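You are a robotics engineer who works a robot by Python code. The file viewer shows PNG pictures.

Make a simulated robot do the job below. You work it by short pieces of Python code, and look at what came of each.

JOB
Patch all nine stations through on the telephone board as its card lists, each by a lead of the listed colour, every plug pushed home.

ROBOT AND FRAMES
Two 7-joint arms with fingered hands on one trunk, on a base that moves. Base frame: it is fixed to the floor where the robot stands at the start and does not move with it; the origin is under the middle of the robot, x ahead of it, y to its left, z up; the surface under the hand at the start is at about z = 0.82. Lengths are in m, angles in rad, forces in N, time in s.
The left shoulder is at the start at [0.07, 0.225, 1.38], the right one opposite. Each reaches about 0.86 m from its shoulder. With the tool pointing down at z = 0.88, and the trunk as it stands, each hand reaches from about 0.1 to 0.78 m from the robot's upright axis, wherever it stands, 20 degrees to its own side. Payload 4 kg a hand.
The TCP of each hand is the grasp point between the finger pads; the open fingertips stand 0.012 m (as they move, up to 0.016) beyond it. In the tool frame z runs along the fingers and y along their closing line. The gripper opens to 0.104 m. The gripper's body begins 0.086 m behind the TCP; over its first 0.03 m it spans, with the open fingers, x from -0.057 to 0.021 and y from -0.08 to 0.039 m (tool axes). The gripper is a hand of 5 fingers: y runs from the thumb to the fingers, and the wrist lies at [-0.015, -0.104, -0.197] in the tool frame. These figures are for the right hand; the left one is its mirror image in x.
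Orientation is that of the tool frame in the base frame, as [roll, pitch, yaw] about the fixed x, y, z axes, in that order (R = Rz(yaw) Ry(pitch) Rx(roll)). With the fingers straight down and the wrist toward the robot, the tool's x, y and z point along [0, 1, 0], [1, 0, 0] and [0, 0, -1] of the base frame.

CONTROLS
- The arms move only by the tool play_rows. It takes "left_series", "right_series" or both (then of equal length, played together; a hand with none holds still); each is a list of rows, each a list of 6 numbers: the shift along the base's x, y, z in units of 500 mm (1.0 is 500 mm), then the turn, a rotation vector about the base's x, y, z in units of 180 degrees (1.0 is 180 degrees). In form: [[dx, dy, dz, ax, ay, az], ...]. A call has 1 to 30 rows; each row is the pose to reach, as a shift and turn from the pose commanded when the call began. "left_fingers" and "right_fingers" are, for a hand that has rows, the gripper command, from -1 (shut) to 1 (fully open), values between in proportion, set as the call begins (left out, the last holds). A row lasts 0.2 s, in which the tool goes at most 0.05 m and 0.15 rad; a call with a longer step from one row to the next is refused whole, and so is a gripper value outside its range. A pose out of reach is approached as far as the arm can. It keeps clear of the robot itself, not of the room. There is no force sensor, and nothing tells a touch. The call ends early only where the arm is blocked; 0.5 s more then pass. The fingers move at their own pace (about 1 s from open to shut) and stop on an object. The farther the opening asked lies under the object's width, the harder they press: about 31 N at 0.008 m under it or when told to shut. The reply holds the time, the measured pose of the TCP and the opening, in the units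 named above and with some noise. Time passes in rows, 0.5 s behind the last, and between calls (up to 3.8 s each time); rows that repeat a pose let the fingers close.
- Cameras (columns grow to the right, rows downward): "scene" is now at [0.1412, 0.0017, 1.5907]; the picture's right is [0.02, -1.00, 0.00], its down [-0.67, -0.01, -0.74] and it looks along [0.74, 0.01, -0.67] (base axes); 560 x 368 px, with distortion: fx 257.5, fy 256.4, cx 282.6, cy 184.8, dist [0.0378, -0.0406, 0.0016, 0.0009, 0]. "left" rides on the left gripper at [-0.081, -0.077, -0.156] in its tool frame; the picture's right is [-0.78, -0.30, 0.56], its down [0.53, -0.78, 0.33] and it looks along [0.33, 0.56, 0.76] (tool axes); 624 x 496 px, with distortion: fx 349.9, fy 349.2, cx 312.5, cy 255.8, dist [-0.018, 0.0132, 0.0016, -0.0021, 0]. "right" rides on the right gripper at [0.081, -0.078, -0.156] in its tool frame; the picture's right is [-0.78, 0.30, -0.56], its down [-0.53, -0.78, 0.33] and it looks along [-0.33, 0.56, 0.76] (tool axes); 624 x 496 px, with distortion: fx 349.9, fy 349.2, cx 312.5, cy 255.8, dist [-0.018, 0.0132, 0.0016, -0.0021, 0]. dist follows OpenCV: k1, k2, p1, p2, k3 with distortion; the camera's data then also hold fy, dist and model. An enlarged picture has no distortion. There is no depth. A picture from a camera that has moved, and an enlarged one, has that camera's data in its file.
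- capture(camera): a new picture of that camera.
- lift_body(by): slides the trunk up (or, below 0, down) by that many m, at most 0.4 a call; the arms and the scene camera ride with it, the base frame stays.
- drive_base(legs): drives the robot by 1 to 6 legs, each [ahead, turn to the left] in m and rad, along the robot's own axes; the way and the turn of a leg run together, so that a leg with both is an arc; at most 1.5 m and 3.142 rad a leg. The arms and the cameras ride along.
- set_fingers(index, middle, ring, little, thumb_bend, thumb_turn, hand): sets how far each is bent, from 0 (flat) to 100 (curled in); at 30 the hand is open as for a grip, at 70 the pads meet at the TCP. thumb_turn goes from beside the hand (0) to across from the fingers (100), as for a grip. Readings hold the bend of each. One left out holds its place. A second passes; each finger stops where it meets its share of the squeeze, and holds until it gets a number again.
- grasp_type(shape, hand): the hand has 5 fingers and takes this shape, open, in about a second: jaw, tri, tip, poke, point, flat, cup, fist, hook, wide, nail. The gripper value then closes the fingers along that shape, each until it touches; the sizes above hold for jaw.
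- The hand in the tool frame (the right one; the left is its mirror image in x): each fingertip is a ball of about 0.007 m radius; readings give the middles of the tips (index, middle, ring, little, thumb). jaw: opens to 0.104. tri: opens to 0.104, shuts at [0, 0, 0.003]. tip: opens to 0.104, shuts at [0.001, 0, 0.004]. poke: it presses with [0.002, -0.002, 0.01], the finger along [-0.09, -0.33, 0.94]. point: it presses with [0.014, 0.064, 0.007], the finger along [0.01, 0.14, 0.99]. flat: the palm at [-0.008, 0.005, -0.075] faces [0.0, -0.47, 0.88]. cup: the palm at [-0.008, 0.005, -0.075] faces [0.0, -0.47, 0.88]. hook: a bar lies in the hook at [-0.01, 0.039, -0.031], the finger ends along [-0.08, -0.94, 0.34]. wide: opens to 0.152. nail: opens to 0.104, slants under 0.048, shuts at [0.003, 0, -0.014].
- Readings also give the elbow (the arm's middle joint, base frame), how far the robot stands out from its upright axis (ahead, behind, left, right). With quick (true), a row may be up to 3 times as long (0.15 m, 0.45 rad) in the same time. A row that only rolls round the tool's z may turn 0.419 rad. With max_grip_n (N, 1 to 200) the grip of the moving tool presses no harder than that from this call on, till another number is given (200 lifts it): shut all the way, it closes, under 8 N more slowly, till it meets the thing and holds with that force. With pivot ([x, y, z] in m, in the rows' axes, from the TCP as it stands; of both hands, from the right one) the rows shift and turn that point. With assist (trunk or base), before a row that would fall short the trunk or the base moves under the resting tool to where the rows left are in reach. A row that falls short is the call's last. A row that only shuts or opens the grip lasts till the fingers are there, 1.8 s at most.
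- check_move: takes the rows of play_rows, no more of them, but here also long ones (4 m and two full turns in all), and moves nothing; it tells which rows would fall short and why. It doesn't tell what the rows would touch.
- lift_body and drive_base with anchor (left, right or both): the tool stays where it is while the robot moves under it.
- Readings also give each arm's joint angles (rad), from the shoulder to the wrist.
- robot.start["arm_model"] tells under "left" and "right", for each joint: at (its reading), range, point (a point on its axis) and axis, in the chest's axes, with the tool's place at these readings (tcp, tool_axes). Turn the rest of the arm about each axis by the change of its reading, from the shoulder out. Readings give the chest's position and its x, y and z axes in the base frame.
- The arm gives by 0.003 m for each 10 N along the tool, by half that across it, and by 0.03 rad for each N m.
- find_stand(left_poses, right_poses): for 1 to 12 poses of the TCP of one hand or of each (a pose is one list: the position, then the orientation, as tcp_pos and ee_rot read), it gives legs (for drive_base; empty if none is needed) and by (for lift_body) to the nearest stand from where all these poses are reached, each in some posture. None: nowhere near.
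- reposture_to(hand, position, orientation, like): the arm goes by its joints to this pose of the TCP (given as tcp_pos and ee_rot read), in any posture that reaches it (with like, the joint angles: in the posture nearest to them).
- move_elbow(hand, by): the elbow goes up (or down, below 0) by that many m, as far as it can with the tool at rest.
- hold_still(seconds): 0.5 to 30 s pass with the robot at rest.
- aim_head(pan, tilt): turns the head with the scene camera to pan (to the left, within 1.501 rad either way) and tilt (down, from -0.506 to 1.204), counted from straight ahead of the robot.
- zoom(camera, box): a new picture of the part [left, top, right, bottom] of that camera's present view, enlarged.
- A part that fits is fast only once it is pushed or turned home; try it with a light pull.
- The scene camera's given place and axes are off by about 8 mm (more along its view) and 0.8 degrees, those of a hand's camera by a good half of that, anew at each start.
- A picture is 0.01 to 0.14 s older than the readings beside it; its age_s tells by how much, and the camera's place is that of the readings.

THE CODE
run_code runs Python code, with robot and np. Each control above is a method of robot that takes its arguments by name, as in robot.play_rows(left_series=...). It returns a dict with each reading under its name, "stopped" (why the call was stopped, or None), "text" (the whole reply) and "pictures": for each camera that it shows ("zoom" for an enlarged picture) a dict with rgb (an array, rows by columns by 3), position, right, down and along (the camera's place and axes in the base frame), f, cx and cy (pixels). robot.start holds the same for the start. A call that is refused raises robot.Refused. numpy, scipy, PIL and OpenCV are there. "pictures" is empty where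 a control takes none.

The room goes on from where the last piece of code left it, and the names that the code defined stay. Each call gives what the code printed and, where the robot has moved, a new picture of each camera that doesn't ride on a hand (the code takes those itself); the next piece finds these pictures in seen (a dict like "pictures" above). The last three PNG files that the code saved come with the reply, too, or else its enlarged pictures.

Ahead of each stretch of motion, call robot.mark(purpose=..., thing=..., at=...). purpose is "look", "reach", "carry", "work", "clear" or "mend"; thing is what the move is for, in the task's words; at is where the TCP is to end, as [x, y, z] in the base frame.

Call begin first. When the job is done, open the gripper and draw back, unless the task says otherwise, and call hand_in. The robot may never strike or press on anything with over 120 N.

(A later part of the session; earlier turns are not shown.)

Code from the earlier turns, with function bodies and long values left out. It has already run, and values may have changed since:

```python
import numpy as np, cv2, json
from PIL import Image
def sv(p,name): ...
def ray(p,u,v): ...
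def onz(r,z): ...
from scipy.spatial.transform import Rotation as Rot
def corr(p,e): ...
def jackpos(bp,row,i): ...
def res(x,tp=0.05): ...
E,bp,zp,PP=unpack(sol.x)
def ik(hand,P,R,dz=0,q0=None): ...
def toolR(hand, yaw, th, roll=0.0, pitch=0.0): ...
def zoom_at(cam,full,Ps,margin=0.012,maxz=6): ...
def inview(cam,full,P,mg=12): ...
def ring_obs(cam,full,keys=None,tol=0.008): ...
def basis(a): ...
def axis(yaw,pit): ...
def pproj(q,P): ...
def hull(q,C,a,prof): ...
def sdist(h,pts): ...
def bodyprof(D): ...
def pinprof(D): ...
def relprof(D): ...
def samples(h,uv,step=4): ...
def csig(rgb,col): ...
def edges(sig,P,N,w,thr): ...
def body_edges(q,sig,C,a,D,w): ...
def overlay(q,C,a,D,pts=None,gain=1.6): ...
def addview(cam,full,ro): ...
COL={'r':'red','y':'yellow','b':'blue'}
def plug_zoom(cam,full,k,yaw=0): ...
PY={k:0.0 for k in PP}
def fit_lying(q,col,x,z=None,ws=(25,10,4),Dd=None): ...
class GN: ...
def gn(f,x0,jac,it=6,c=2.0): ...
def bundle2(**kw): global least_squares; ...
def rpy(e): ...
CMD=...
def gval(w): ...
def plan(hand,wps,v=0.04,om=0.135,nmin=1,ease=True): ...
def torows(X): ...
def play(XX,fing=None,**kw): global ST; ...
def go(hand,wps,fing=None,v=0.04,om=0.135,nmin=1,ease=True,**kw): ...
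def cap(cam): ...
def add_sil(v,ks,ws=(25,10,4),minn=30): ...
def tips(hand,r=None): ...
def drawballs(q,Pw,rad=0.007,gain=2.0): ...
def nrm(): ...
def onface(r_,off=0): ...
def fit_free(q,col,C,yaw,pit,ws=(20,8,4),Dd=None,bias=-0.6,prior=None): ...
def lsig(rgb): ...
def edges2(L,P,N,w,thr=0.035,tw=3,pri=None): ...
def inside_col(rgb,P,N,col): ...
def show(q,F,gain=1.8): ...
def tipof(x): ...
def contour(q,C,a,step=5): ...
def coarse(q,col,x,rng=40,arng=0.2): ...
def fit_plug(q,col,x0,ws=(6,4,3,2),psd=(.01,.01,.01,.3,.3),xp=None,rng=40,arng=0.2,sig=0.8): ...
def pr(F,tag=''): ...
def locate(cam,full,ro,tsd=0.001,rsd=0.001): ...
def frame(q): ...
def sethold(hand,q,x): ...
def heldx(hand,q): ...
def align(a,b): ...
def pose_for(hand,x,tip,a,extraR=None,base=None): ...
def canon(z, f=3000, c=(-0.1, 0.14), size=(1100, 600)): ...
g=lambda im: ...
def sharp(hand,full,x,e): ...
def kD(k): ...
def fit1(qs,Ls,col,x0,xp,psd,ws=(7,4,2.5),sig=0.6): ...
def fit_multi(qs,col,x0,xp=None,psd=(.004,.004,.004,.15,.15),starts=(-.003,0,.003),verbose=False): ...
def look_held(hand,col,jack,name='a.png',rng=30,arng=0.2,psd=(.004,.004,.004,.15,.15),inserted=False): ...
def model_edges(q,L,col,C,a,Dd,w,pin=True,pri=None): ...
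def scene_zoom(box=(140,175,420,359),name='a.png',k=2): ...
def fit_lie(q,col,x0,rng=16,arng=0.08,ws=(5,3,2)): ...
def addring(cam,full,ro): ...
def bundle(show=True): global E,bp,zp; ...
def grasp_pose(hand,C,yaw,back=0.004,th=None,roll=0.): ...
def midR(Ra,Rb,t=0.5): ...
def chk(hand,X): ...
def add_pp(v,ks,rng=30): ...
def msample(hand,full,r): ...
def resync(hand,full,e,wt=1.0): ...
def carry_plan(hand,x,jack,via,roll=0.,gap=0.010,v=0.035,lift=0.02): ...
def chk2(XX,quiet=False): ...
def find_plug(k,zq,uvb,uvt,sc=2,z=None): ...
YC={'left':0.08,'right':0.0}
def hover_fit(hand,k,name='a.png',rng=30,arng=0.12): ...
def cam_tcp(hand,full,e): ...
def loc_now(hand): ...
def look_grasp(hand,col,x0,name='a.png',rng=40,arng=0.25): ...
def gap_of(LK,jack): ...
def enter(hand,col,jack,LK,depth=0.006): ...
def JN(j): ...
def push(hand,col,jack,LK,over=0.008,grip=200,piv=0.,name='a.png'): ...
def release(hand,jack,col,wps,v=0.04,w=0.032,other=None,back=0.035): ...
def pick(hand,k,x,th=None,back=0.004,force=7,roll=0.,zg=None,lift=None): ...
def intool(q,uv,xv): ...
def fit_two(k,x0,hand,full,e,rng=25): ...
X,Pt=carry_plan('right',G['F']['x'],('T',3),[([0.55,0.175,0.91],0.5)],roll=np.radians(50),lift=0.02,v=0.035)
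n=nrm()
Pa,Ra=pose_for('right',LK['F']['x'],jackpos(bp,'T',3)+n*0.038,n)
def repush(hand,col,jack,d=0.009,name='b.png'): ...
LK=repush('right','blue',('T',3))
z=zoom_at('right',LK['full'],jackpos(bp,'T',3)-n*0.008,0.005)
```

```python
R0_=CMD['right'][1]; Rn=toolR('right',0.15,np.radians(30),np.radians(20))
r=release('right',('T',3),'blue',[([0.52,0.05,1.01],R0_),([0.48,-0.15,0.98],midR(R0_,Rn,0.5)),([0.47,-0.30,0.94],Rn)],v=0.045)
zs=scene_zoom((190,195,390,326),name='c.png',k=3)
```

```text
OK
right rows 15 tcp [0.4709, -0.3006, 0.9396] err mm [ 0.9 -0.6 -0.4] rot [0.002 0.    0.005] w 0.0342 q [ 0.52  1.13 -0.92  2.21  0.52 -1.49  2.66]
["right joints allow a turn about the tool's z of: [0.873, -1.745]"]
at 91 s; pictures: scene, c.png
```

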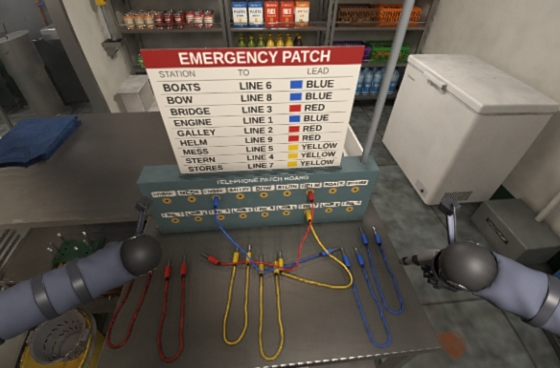

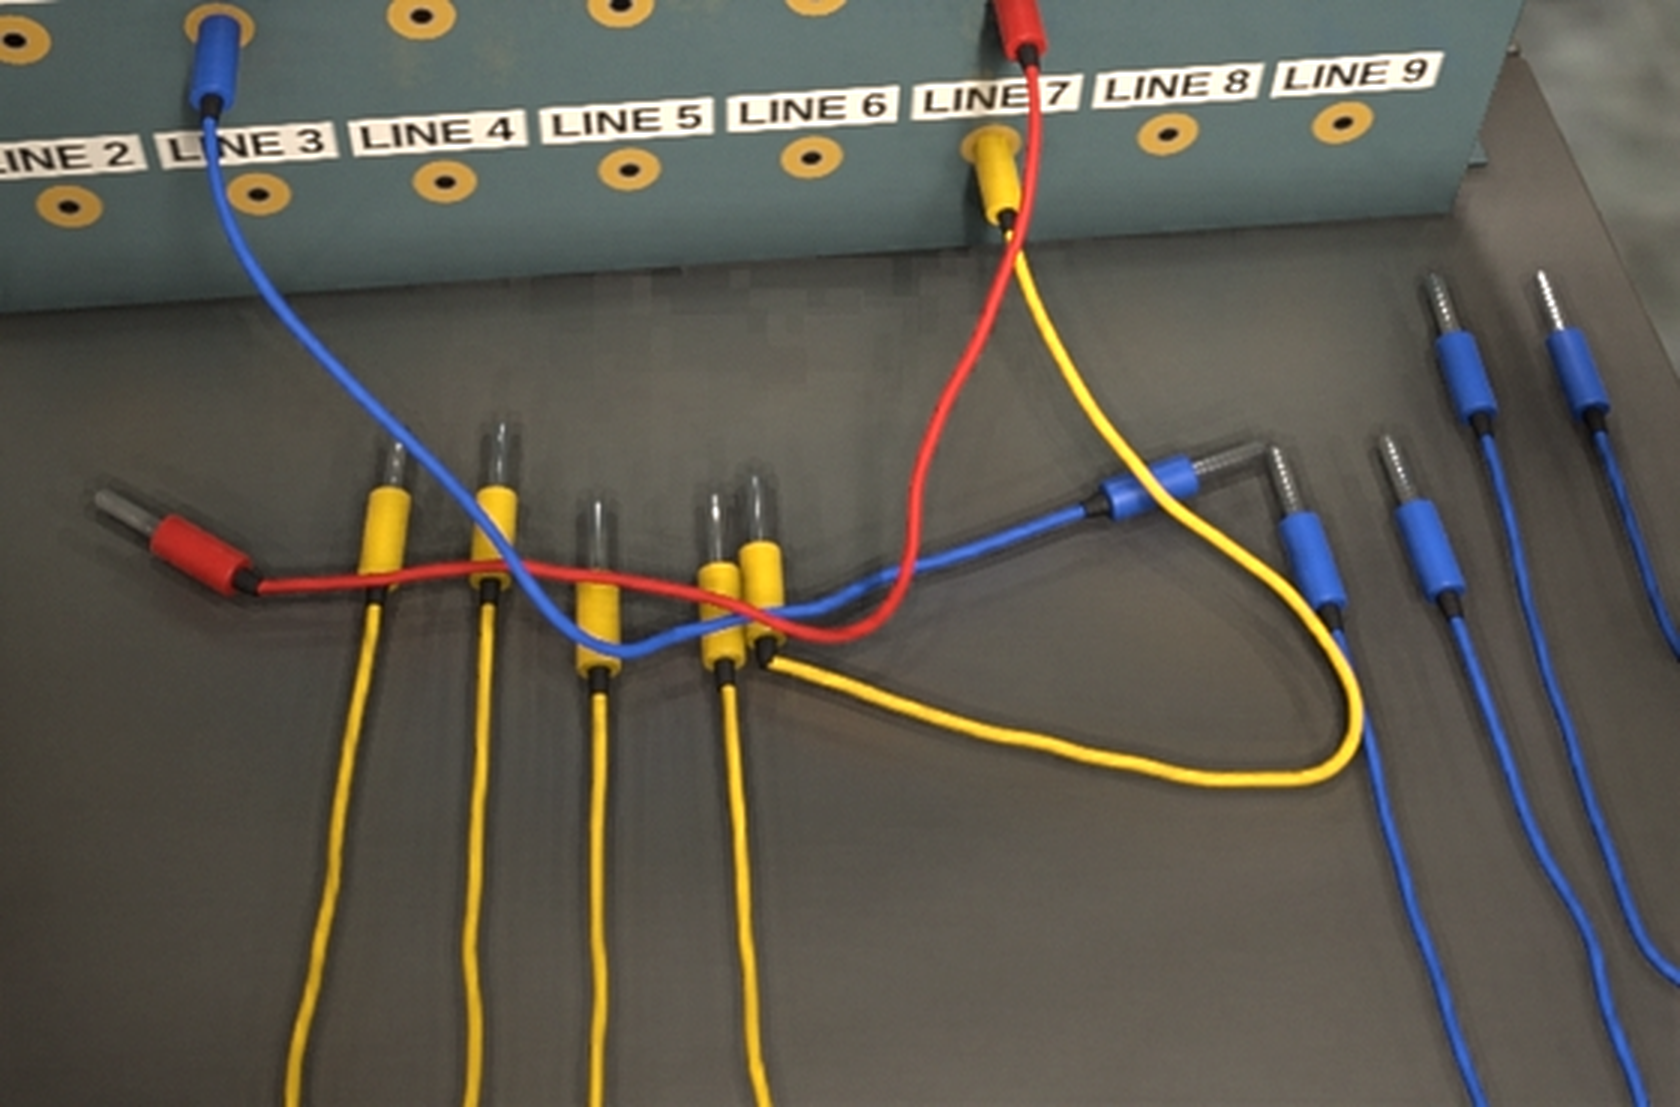

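```python
def push(hand,col,jack,LK,over=0.0105,grip=200,piv=0.,name='b.png'):
    n=nrm(); J=jackpos(bp,*jack); x=LK['F']['x']; P0,R0_=CMD[hand]
    d=x[:3]-J; lat=d-n*(d@n); dist=0.030-gap_of(LK,jack)+over
    P1=P0+n*dist-0.6*lat; R1=R0_
    if piv:
        dR=Rot.from_rotvec(np.cross(n,[0,0,1.])*piv).as_matrix(); c=P1+R0_[:,2]*0.0037; P1=c+dR@(P1-c); R1=dR@R0_
    X=plan(hand,[(P1,R1)],v=0.009,om=0.05)
    X=np.r_[X,X[-1:],X[-1:]-np.r_[n*(over-0.002),0,0,0]]
    r=play({hand:X},max_grip_n=grip); print(tips(hand)[[0,4]])
    return look_held(hand,col,jack,inserted=True,rng=40,arng=0.12,name=name)
im=find_plug('b2',zs,(1150,487),(1265,450),sc=3); Image.fromarray(im).save('c.png')
Pg,Rg=grasp_pose('left',PP['b2'],PY['b2']+0.05,back=0.006); R0_=CMD['left'][1]
Ph=Pg-Rg[:,2]*0.035
X=plan('left',[([0.44,0.22,0.93],midR(R0_,Rg,0.35)),([0.44,0.02,0.93],midR(R0_,Rg,0.8)),([0.495,-0.10,0.895],Rg),(Ph,Rg)],v=0.045)
if chk2({'left':X}):
    robot.mark(purpose='reach',thing='second plug of the blue lead',at=Pg.tolist())
    r=play({'left':X},{'left':gval(0.026)})
    H=hover_fit('left','b2'); sv(H['full'],'b.png')
```

```text
b2 [ 0.5627 -0.1272  0.8274 -1.1972 -0.    ] {'side': (33, 34), 'front': (11, 11), 'rear': (3, 3), 'pin': (25, 25), 'tip': (4, 5)}
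OK
left rows 14 tcp [0.5539, -0.1047, 0.8643] err mm [ 0.7 -1.   1.8] rot [0.002 0.002 0.001] w 0.028 q [ 0.85  0.13 -1.46  1.45  0.08 -1.21  2.09]
["left joints allow a turn about the tool's z of: [6.283, -1.396]"]
rings ['B4', 'B5', 'B6', 'B8', 'B9'] e [-0.0004  0.0004  0.0007 -0.0001 -0.002   0.0003] res 0.4
lying [ 0.5628 -0.127   0.8274 -1.1996 -0.    ] {'side': (97, 97), 'front': (28, 30), 'rear': (2, 4), 'pin': (98, 99), 'tip': (15, 16)} moved [ 0.0001  0.0002 -0.     -0.0024 -0.    ]
free [ 0.5624 -0.1269  0.8284 -1.1957 -0.0104] tip [ 0.5791 -0.1693  0.8279] 125 113 0.18
true-CMD mm [ 0.2 -0.7  0.9]
at 95 s; pictures: scene, c.png, a.png, b.png
```

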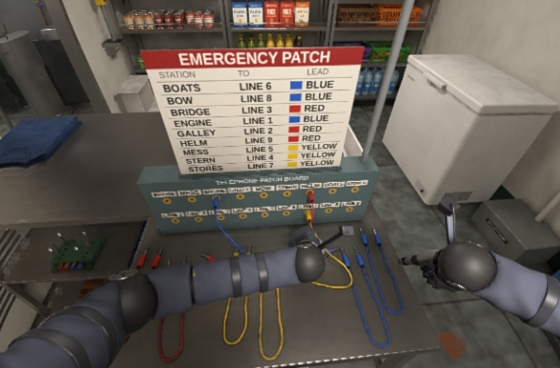

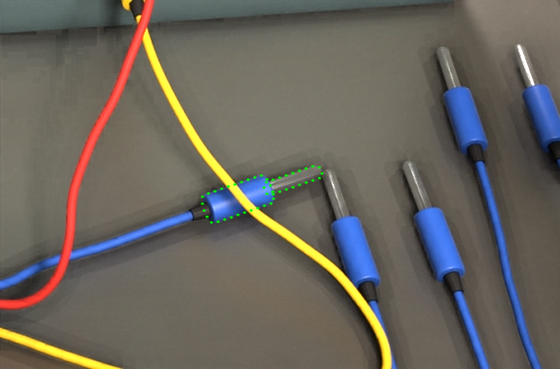

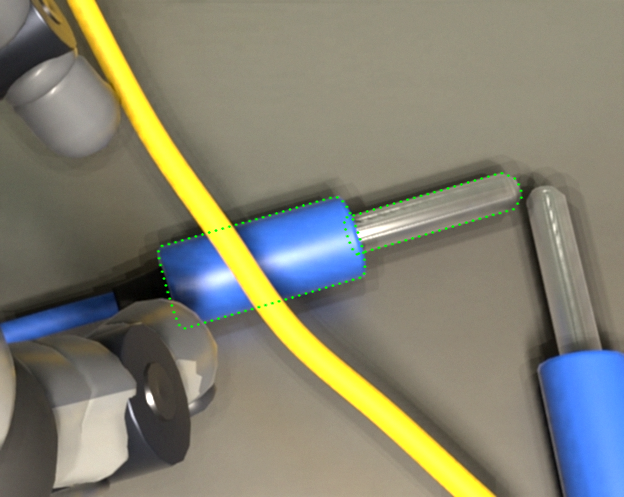

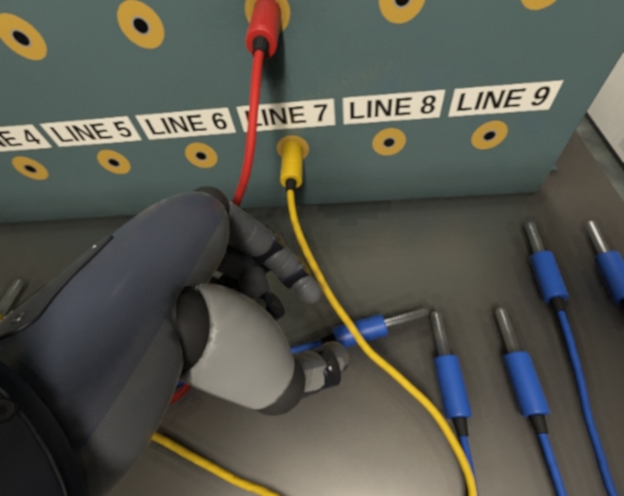

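```python
def pick(hand,k,x,th=None,back=0.005,force=15,roll=0.,zg=None,sweep=0.,yc=None):
    col=COL[k[0]]; a=axis(x[3],0)
    Pg,Rg=grasp_pose(hand,x[:2],x[3]+(YC[hand] if yc is None else yc),back=back,th=th,roll=roll)
    if zg: Pg[2]=zg
    if sweep: wps=[(Pg-a*sweep+[0,0,0.010],Rg),(Pg-a*sweep*0.7+[0,0,0.003],Rg),(Pg+[0,0,0.0015],Rg),(Pg,Rg)]
    else: wps=[(Pg+[0,0,0.010],Rg),(Pg,Rg)]
    r=go(hand,wps,v=0.012 if sweep else 0.015)
    r=play({hand:np.zeros((2,6))},{hand:-1},max_grip_n=force); print(tips(hand)[[0,4]],r['time_s'])
    return look_grasp(hand,col,x,'a.png')
YC['left']=0.04; ZG=0.8318
G=pick('left','b2',H['F']['x'],back=0.006,sweep=0.014); sv(G['full'],'b.png')
```

```text
left rows 5 tcp [0.5605, -0.1196, 0.8316] err mm [-0.1 -0.2 -0.2] rot [ 0.001 -0.     0.005] w 0.0281 q [ 0.83  0.06 -1.49  1.3   0.05 -1.12  2.11]
["left joints allow a turn about the tool's z of: [2.793, -1.047]"]
left rows 2 tcp [0.5595, -0.1213, 0.8334] err mm [-1.1 -1.9  1.6] rot [-0.001  0.001  0.001] w 0.0021 q [ 0.83  0.06 -1.49  1.3   0.05 -1.12  2.11]
["left joints allow a turn about the tool's z of: [2.793, -1.047]"]
[[-0.0018  0.0097  0.0051]
 [-0.0013 -0.0125  0.0039]] 97.3
seen tcp [ 0.5593 -0.1208  0.8331] -CMD mm [-1.3 -1.4  1.3] 4
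grasp [ 0.561  -0.1279  0.8284 -1.1983 -0.0096] tip [ 0.5776 -0.1702  0.828 ] 248 323 0.24
 k 1.002 {'side': (154, 154), 'front': (70, 113), 'rear': (24, 29), 'pin': (299, 299), 'tip': (24, 28)} moved [-0.0017 -0.0009  0.001   0.0013 -0.0096]
 pads mid: along -3.6 above axis 1.6 mm
at 97 s; pictures: scene, a.png, b.png
```

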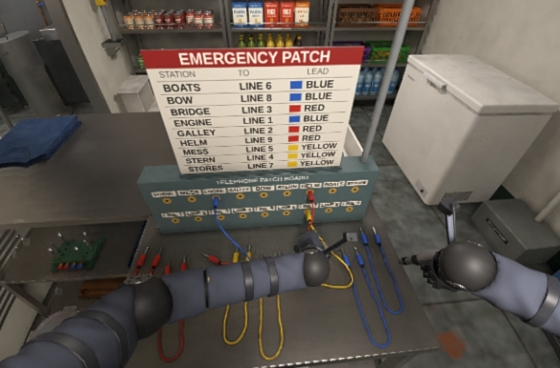

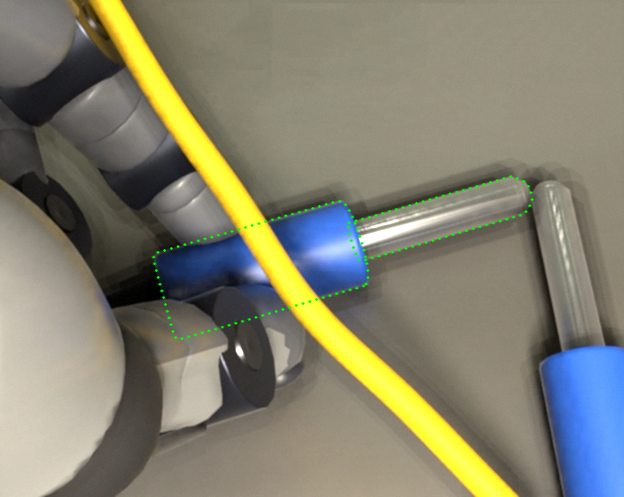

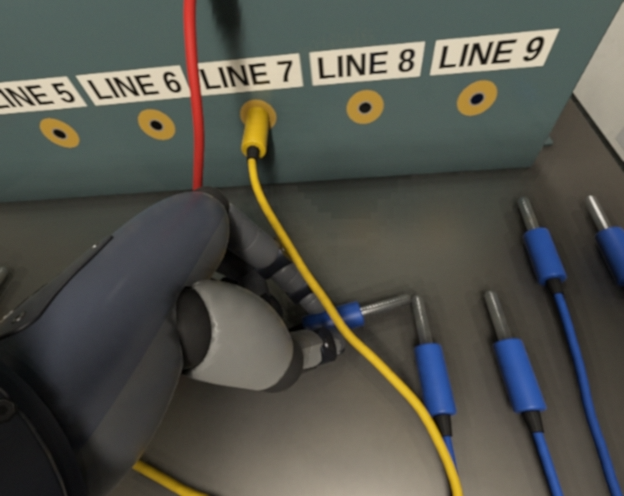

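```python
P0,R0_=CMD['left']; a=axis(G['F']['x'][3],0)
R1=Rot.from_rotvec([0,0,0.25]).as_matrix()@R0_
X=plan('left',[(P0-a*0.012+[-0.006,0,0.005],R0_),([0.51,-0.085,0.845],R0_),([0.44,-0.04,0.862],R0_),([0.42,0.10,0.865],R1)],v=0.035)
if chk2({'left':X}):
    robot.mark(purpose='carry',thing='blue plug to LINE 1',at=(jackpos(bp,'B',1)-nrm()*0.06).tolist())
    r=play({'left':X}); print(tips('left')[[0,4]],r['time_s'])
    full=cap('left'); x0=heldx('left',corr(full,E['left']))
    G2=look_grasp('left','blue',x0,'a.png'); zs=scene_zoom(name='c.png')
```

```text
OK
left rows 10 tcp [0.4201, 0.1, 0.8655] err mm [ 0.1 -0.   0.5] rot [-0.    -0.005 -0.001] w 0.0 q [ 0.62  0.72 -1.51  2.17 -0.16 -1.49  2.37]
["left joints allow a turn about the tool's z of: [1.571, -1.222]"]
[[-0.001   0.0097  0.0042]
 [ 0.003  -0.0122  0.0042]] 99.8
seen tcp [0.4193 0.1    0.8657] -CMD mm [-0.7 -0.   0.7] 5
grasp [ 0.421   0.0943  0.8576 -1.1857 -0.0386] tip [0.4381 0.0521 0.8559] 292 331 0.19
 k 0.998 {'side': (184, 213), 'front': (78, 107), 'rear': (30, 35), 'pin': (301, 305), 'tip': (30, 30)} moved [-0.0026  0.0012 -0.0026 -0.2312 -0.0328]
 pads mid: along -4.6 above axis 3.8 mm
at 100 s; pictures: scene, a.png, c.png
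```

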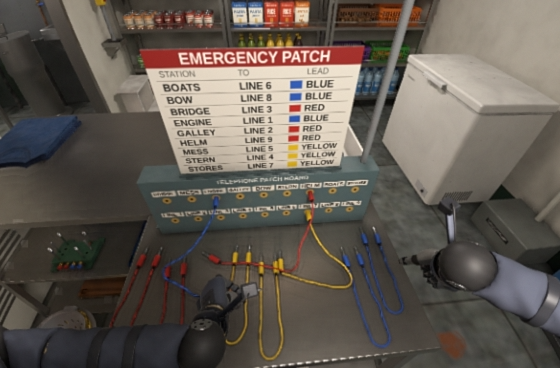

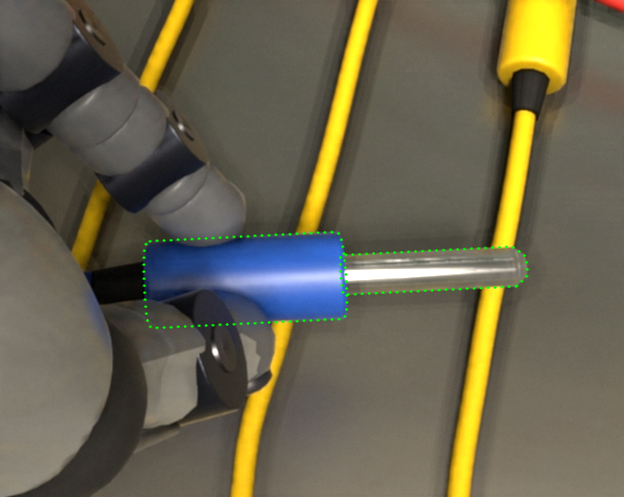

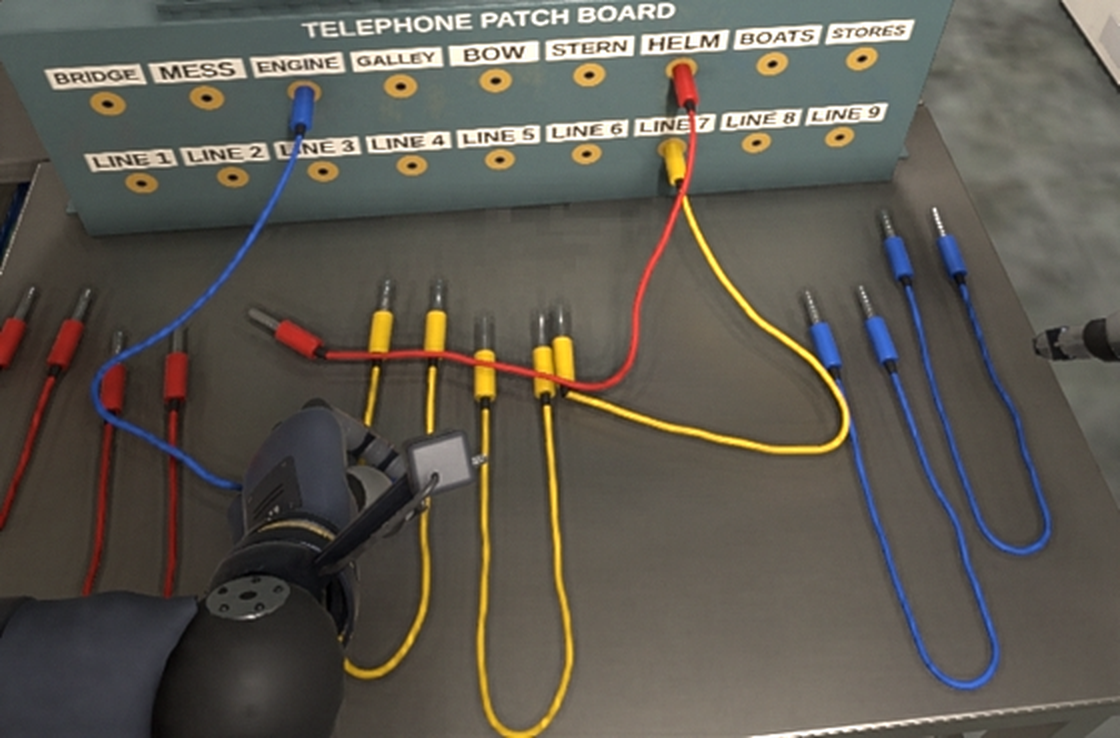

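```python
q=G2['q']; zt=zp-0.007
c2=[onz(ray(q,*uv),zt+0.0022) for uv in ((368,0),(308,225),(280,330),(240,490))]; c3=[onz(ray(q,*uv),zt+0.0022) for uv in ((525,120),(505,240),(462,490))]; c1=[onz(ray(q,*uv),zt+0.0022) for uv in ((183,0),(80,255))]
print(np.array(c2),np.array(c3),np.array(c1))
x=G2['F']['x']; a=axis(x[3],0)
sup=(c2[1]+c2[2])/2; Cn=sup-a*0.012; d=Cn-x[:3]; d[2]=0; print(d)
P0,R0_=CMD['left']
robot.mark(purpose='mend',thing='slipping blue plug',at=(P0+d+[0,0,0.8318-P0[2]]).tolist())
P1=P0+d; P1[2]=0.8385
r=go('left',[(P1+[0,0,0.008],None),(P1,None)],v=0.015)
P1=P1.copy(); P1[2]=0.8318
r=go('left',[(P1,None)],fing=gval(0.021),v=0.004); print(tips('left')[[0,4]])
x1=np.r_[Cn[:2],0.830,x[3],0]
G=look_grasp('left','blue',x1,'a.png'); sv(G['full'],'b.png')
```

```text
[[0.5059 0.096  0.8226]
 [0.4492 0.0925 0.8226]
 [0.4267 0.0911 0.8226]
 [0.3966 0.0888 0.8226]] [[0.4855 0.057  0.8226]
 [0.4578 0.0552 0.8226]
 [0.4093 0.0523 0.8226]] [[0.4941 0.1361 0.8226]
 [0.429  0.1338 0.8226]]
[0.0124 0.0086 0.    ]
left rows 4 tcp [0.4326, 0.1079, 0.8369] err mm [ 0.2 -0.7 -1.6] rot [-0.    -0.005 -0.001] w 0.0012 q [ 0.61  0.73 -1.53  2.07 -0.18 -1.39  2.4 ]
["left joints allow a turn about the tool's z of: [1.571, -1.571]"]
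left rows 3 tcp [0.4323, 0.1079, 0.8334] err mm [-0.1 -0.7  1.6] rot [-0.002  0.002 -0.   ] w 0.0233 q [ 0.61  0.72 -1.53  2.05 -0.18 -1.38  2.4 ]
["left joints allow a turn about the tool's z of: [1.571, -1.571]"]
[[ 0.0013  0.0193  0.0038]
 [ 0.001  -0.0179  0.0025]]
seen tcp [0.4308 0.1071 0.8324] -CMD mm [-1.7 -1.5  0.6] 5
grasp [ 0.4344  0.1044  0.8243 -1.2343  0.0122] tip [0.4494 0.0615 0.8248] 281 329 0.26
 k 1.024 {'side': (221, 244), 'front': (5, 8), 'rear': (55, 55), 'pin': (314, 314), 'tip': (15, 16)} moved [ 0.001   0.0015 -0.0057 -0.0486  0.0122]
 pads mid: along -3.4 above axis 4.8 mm
at 104 s; pictures: scene, a.png, b.png
```

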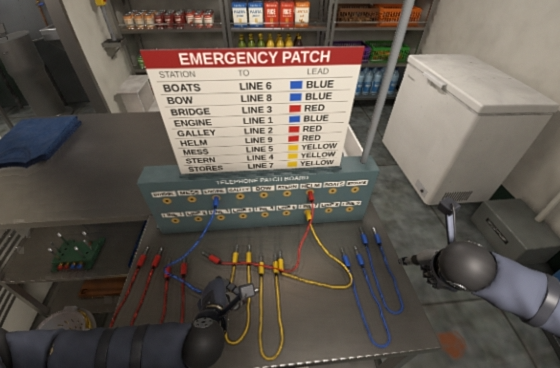

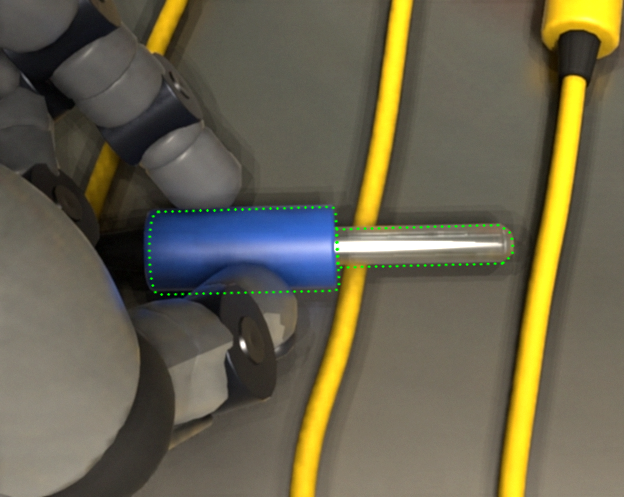

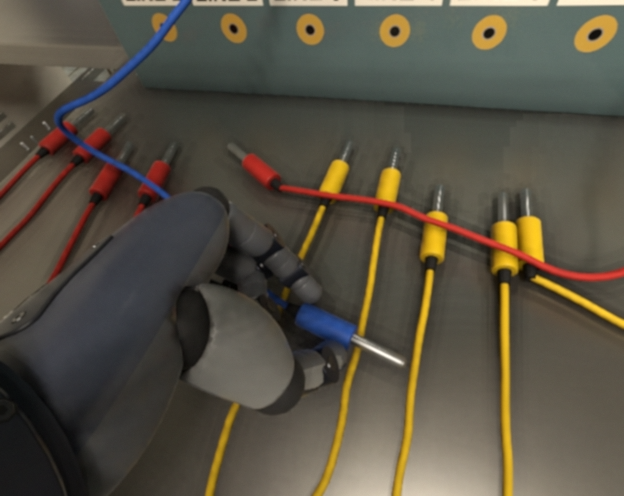

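```python
G=look_grasp('left','blue',np.r_[0.4344,0.1044,zp,-1.23,0],'a.png',rng=60,arng=0.5); sv(G['full'],'b.png')
```

```text
seen tcp [0.4321 0.1079 0.8327] -CMD mm [-0.3 -0.7  0.9] 5
grasp [ 0.4343  0.1045  0.8281 -1.2308  0.0036] tip [0.4494 0.0616 0.8282] 336 340 0.25
 k 0.998 {'side': (233, 255), 'front': (48, 57), 'rear': (55, 55), 'pin': (308, 309), 'tip': (32, 32)} moved [-0.0001  0.0001  0.0007 -0.0008  0.0036]
 pads mid: along -3.6 above axis 1.3 mm
at 104 s; pictures: a.png, b.png
```

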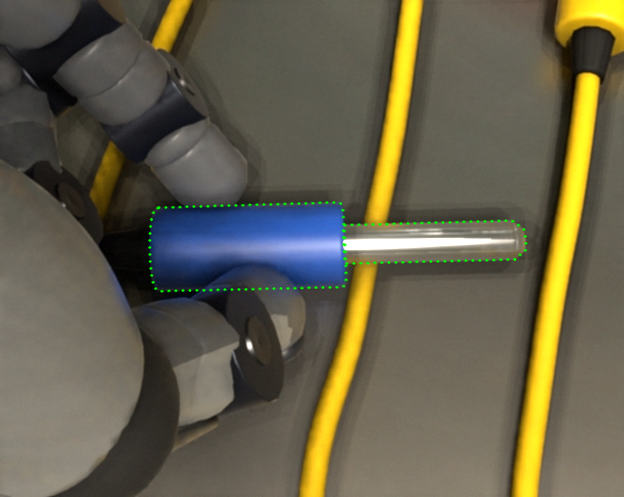

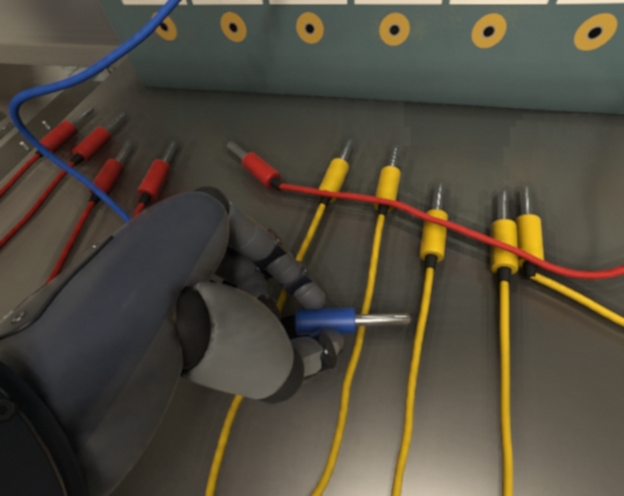

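```python
x=G['F']['x']; resync('left',G['full'],G['e'],wt=0.5)
Pg,Rg=grasp_pose('left',x[:2],x[3]+0.02,back=0.005); Pg[2]=0.8325
r=go('left',[(Pg+[0,0,0.002],midR(CMD['left'][1],Rg,0.7)),(Pg,Rg)],v=0.01)
r=play({'left':np.zeros((3,6))},{'left':-1},max_grip_n=4); print(tips('left')[[0,4]],r['time_s'])
G=look_grasp('left','blue',x,'a.png')
```

```text
true-CMD mm [-0.3 -0.6  0.9]
left rows 4 tcp [0.4338, 0.111, 0.8321] err mm [ 1.  -0.3 -0.4] rot [ 0.002 -0.001 -0.004] w 0.0164 q [ 0.69  0.85 -1.59  2.05 -0.14 -1.04  2.24]
["left joints allow a turn about the tool's z of: [1.047, -1.92]"]
left rows 3 tcp [0.4333, 0.1111, 0.8317] err mm [ 0.5 -0.2 -0.8] rot [ 0.001  0.003 -0.   ] w 0.0136 q [ 0.69  0.85 -1.59  2.05 -0.14 -1.04  2.24]
["left joints allow a turn about the tool's z of: [1.047, -1.92]"]
[[-0.0007  0.0139  0.0029]
 [-0.0006 -0.0129  0.0025]] 105.9
seen tcp [0.432  0.112  0.8329] -CMD mm [-0.8  0.7  0.4] 4
grasp [ 0.4328  0.1064  0.8281 -1.5283  0.0067] tip [0.4347 0.0609 0.8284] 343 340 0.23
 k 0.999 {'side': (204, 240), 'front': (86, 109), 'rear': (53, 55), 'pin': (308, 308), 'tip': (32, 32)} moved [-0.0015  0.0018  0.     -0.2975  0.003 ]
 pads mid: along -4.0 above axis 2.8 mm
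at 106 s; pictures: scene, a.png
```

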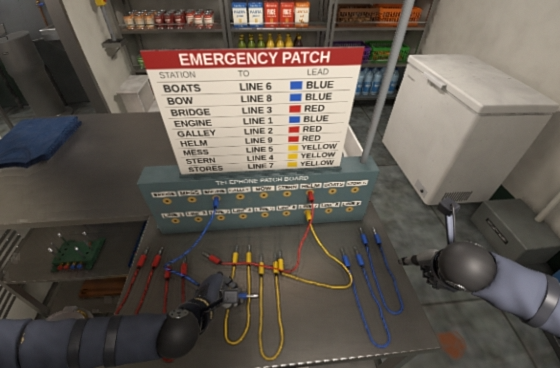

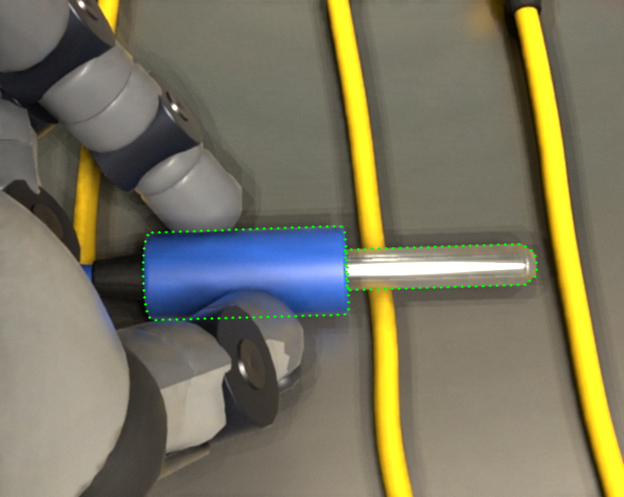

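```python
P0,R0_=CMD['left']; R1=Rot.from_rotvec([0,0,0.95]).as_matrix()@R0_
X=plan('left',[(P0+[0,0.005,0.016],midR(R0_,R1,0.05)),([0.44,0.225,0.856],R1)],v=0.035)
if chk2({'left':X}):
    robot.mark(purpose='carry',thing='blue plug to LINE 1',at=(jackpos(bp,'B',1)-nrm()*0.06).tolist())
    r=play({'left':X}); print(tips('left')[[0,4]],r['time_s'])
    full=cap('left'); x0=heldx('left',corr(full,E['left']))
    G2=look_grasp('left','blue',x0,'a.png',rng=50,arng=0.4); zs=scene_zoom(name='c.png')
```

```text
OK
left rows 9 tcp [0.4405, 0.2252, 0.8546] err mm [ 0.5  0.2 -1.4] rot [-0.003 -0.001  0.001] w 0.0127 q [ 0.52  0.77 -1.33  2.08 -0.06 -1.79  2.71]
["left joints allow a turn about the tool's z of: [2.443, -0.873]"]
[[-0.0007  0.0139  0.0029]
 [ 0.0003 -0.0121  0.0036]] 108.3
seen tcp [0.4405 0.2253 0.8546] -CMD mm [ 0.5  0.3 -1.4] 2
grasp [ 0.4444  0.2239  0.8491 -0.5746 -0.0324] tip [0.4826 0.1992 0.8476] 336 313 0.27
 k 0.986 {'side': (208, 229), 'front': (91, 109), 'rear': (37, 46), 'pin': (309, 312), 'tip': (4, 6)} moved [-0.0011 -0.0002 -0.0005 -0.0029 -0.0407]
 pads mid: along -2.7 above axis 2.7 mm
at 108 s; pictures: scene, a.png, c.png
```

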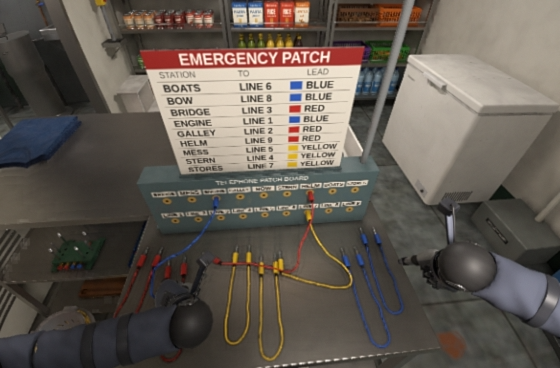

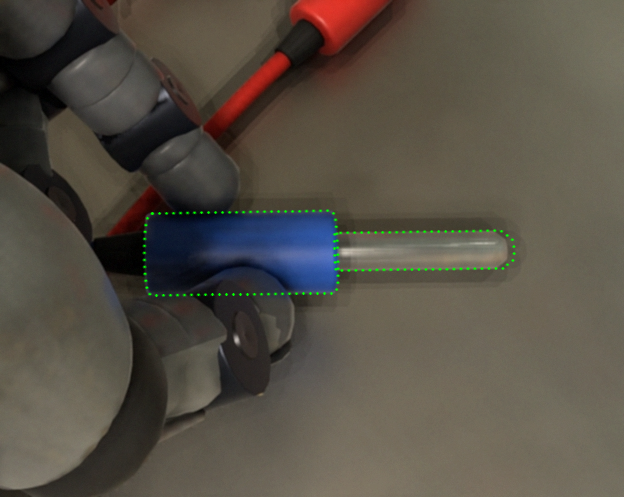

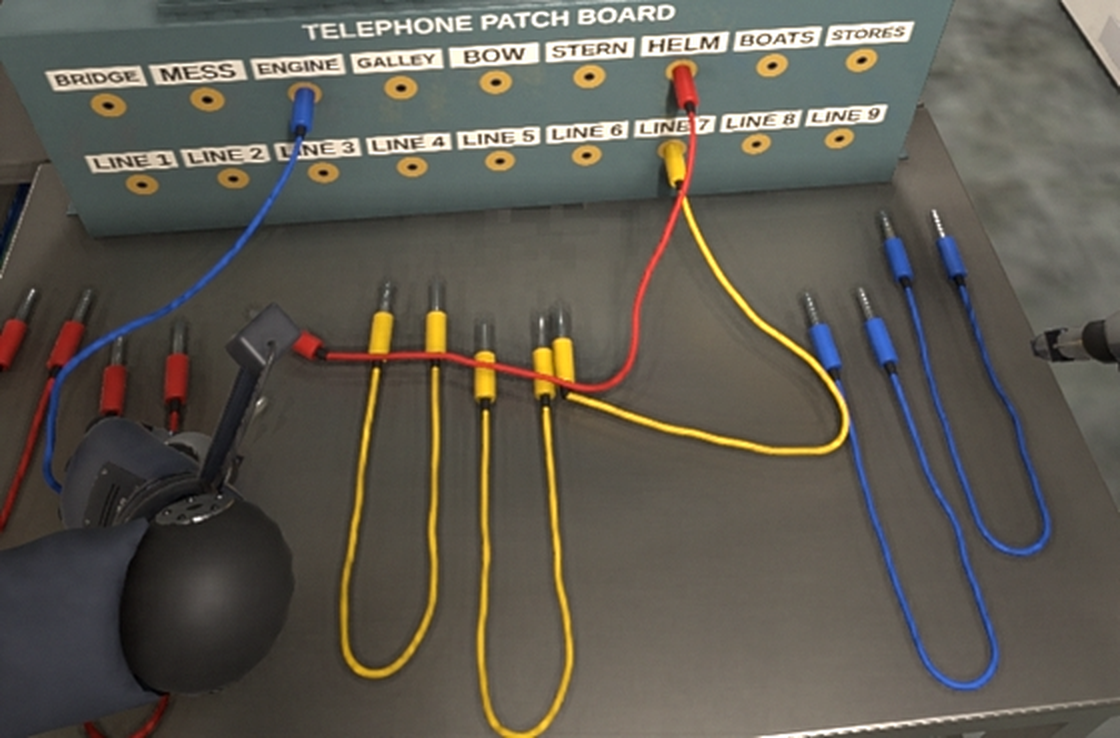

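```python
def carry_plan(hand,x,jack,via,roll=0.,gap=0.010,v=0.04,lift=0.02,last=(0.02,0.0)):
    n=nrm(); J=jackpos(bp,*jack); s=1 if hand=='right' else -1
    Pt,Rt=pose_for(hand,x,J-n*gap,n,Rot.from_rotvec(n*roll*s).as_matrix()); P0,R0_=CMD[hand]
    wps=([(P0+[0,0,lift],R0_)] if lift else [])+[(np.array(p),midR(R0_,Rt,t)) for p,t in via]+[(Pt-n*last[0]+[0,0,last[1]],Rt),(Pt,Rt)]
    return plan(hand,wps,v=v),Pt
X,Pt=carry_plan('left',G2['F']['x'],('B',1),[([0.455,0.27,0.905],0.5),([0.51,0.305,0.915],0.9)],roll=np.radians(25),lift=0,last=(0.015,0.006)); print(len(X))
if chk2({'left':X}):
    r=play({'left':X}); print(tips('left')[[0,4]])
    LK=look_held('left','blue',('B',1),rng=50,arng=0.3); sv(LK['full'],'b.png'); zs=scene_zoom(name='c.png')
```

```text
9
OK
left rows 9 tcp [0.5704, 0.3124, 0.8856] err mm [ 0.1 -0.9 -1.6] rot [-0.004  0.002 -0.   ] w 0.0104 q [ 0.65  0.68 -0.82  1.62  0.49 -1.72  2.83]
["left joints allow a turn about the tool's z of: [2.443, -0.873]"]
[[ 0.0004  0.0131  0.0038]
 [ 0.0003 -0.0121  0.0036]]
rings ['T1', 'B1', 'B2'] e [ 0.0008 -0.0003 -0.0008 -0.001  -0.0004 -0.0011] res 0.6
held [ 0.5649  0.3193  0.8815  0.4815 -0.0674] tip [0.6051 0.3403 0.8784] 29 0 0.48
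 k 0.990 {'side': (12, 16), 'front': (0, 0), 'rear': (17, 21), 'pin': (0, 0), 'tip': (0, 0)} change in hand [-0.0105  0.0071  0.0008  0.3799 -0.0674]
 tip-jack mm: along -22.5 left 24.7 up -2.0 | yaw err 0.377 pitch -0.067
at 111 s; pictures: scene, a.png, b.png, c.png
```

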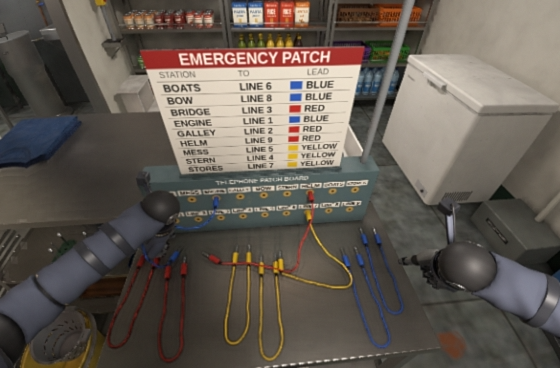

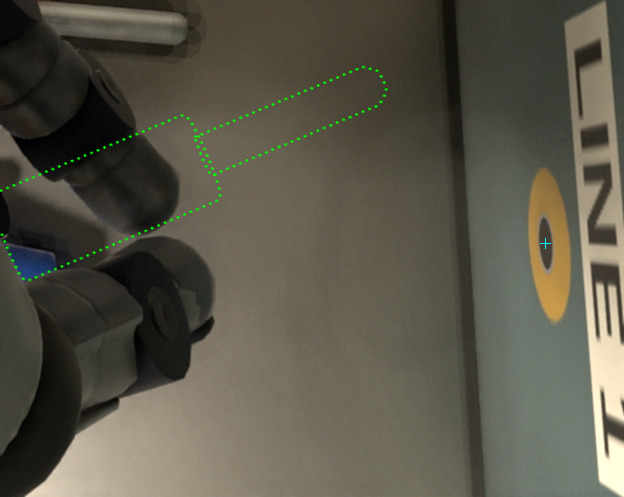

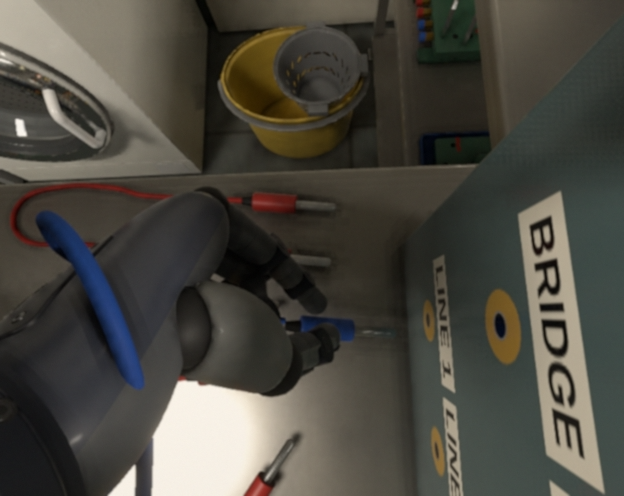

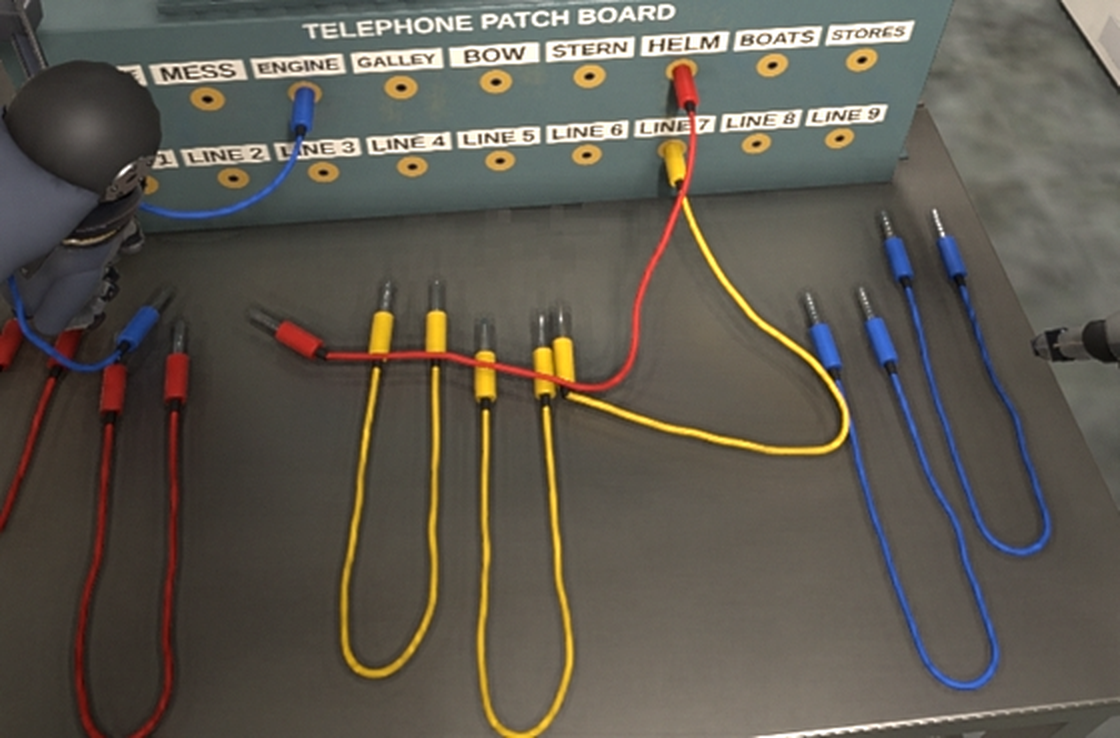

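```python
full=cap('left'); Image.fromarray(np.clip(full['rgb']*1.5,0,255).astype(np.uint8)).resize((1248,992),Image.LANCZOS).save('a.png')
zs=scene_zoom((105,180,255,290),name='c.png',k=2)
```

```text
at 111 s; pictures: a.png, c.png
```

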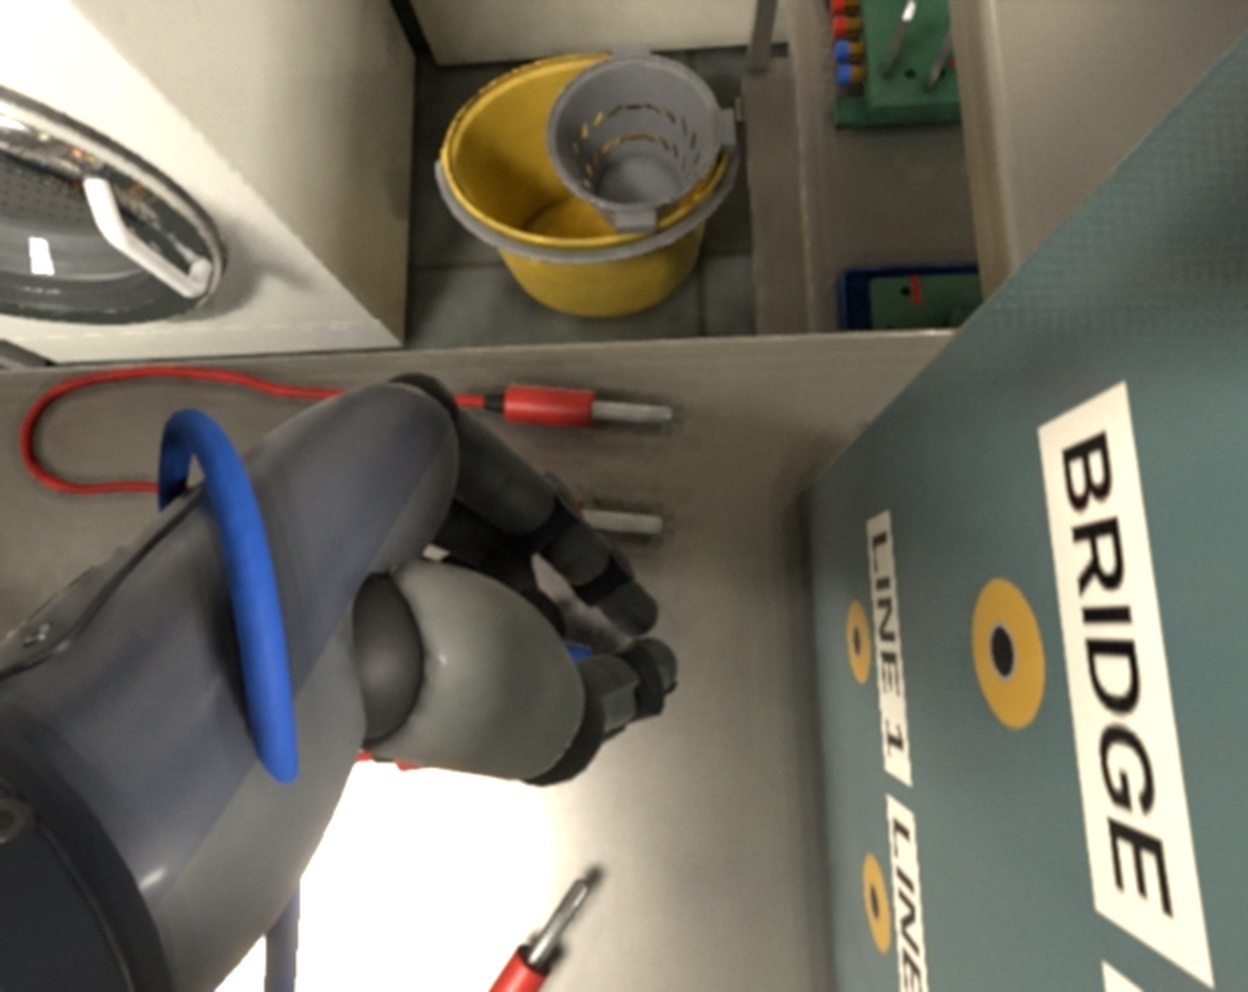

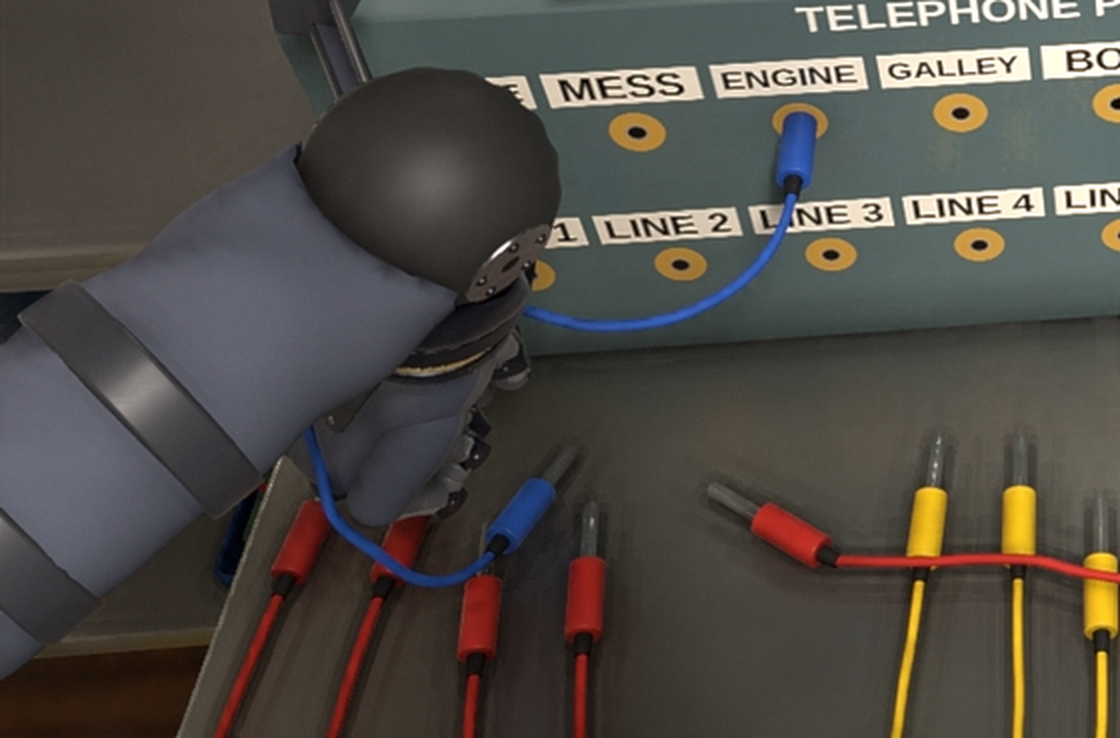

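```python
R1=toolR('left',0.25,np.radians(18),np.radians(10)); R2=toolR('left',-0.1,np.radians(18),np.radians(8))
X=plan('left',[([0.545,0.305,0.93],R1),([0.51,0.30,1.0],R2)],v=0.025)
if chk2({'left':X}):
    robot.mark(purpose='mend',thing='blue cord caught on the left hand',at=[0.51,0.30,1.0])
    r=play({'left':X},{'left':gval(0.026)})
    full=cap('left'); Image.fromarray(np.clip(full['rgb']*1.3,0,255).astype(np.uint8)).resize((1248,992),Image.LANCZOS).save('a.png')
    zs=scene_zoom((105,180,255,290),name='c.png',k=2)
```

```text
OK
left rows 7 tcp [0.5113, 0.2991, 0.9988] err mm [ 1.3 -0.9 -1.2] rot [0.007 0.002 0.002] w 0.0261 q [ 0.82  0.88 -0.94  2.04  0.59 -1.97  2.39]
["left joints allow a turn about the tool's z of: [1.92, -0.524]"]
at 114 s; pictures: scene, a.png, c.png
```

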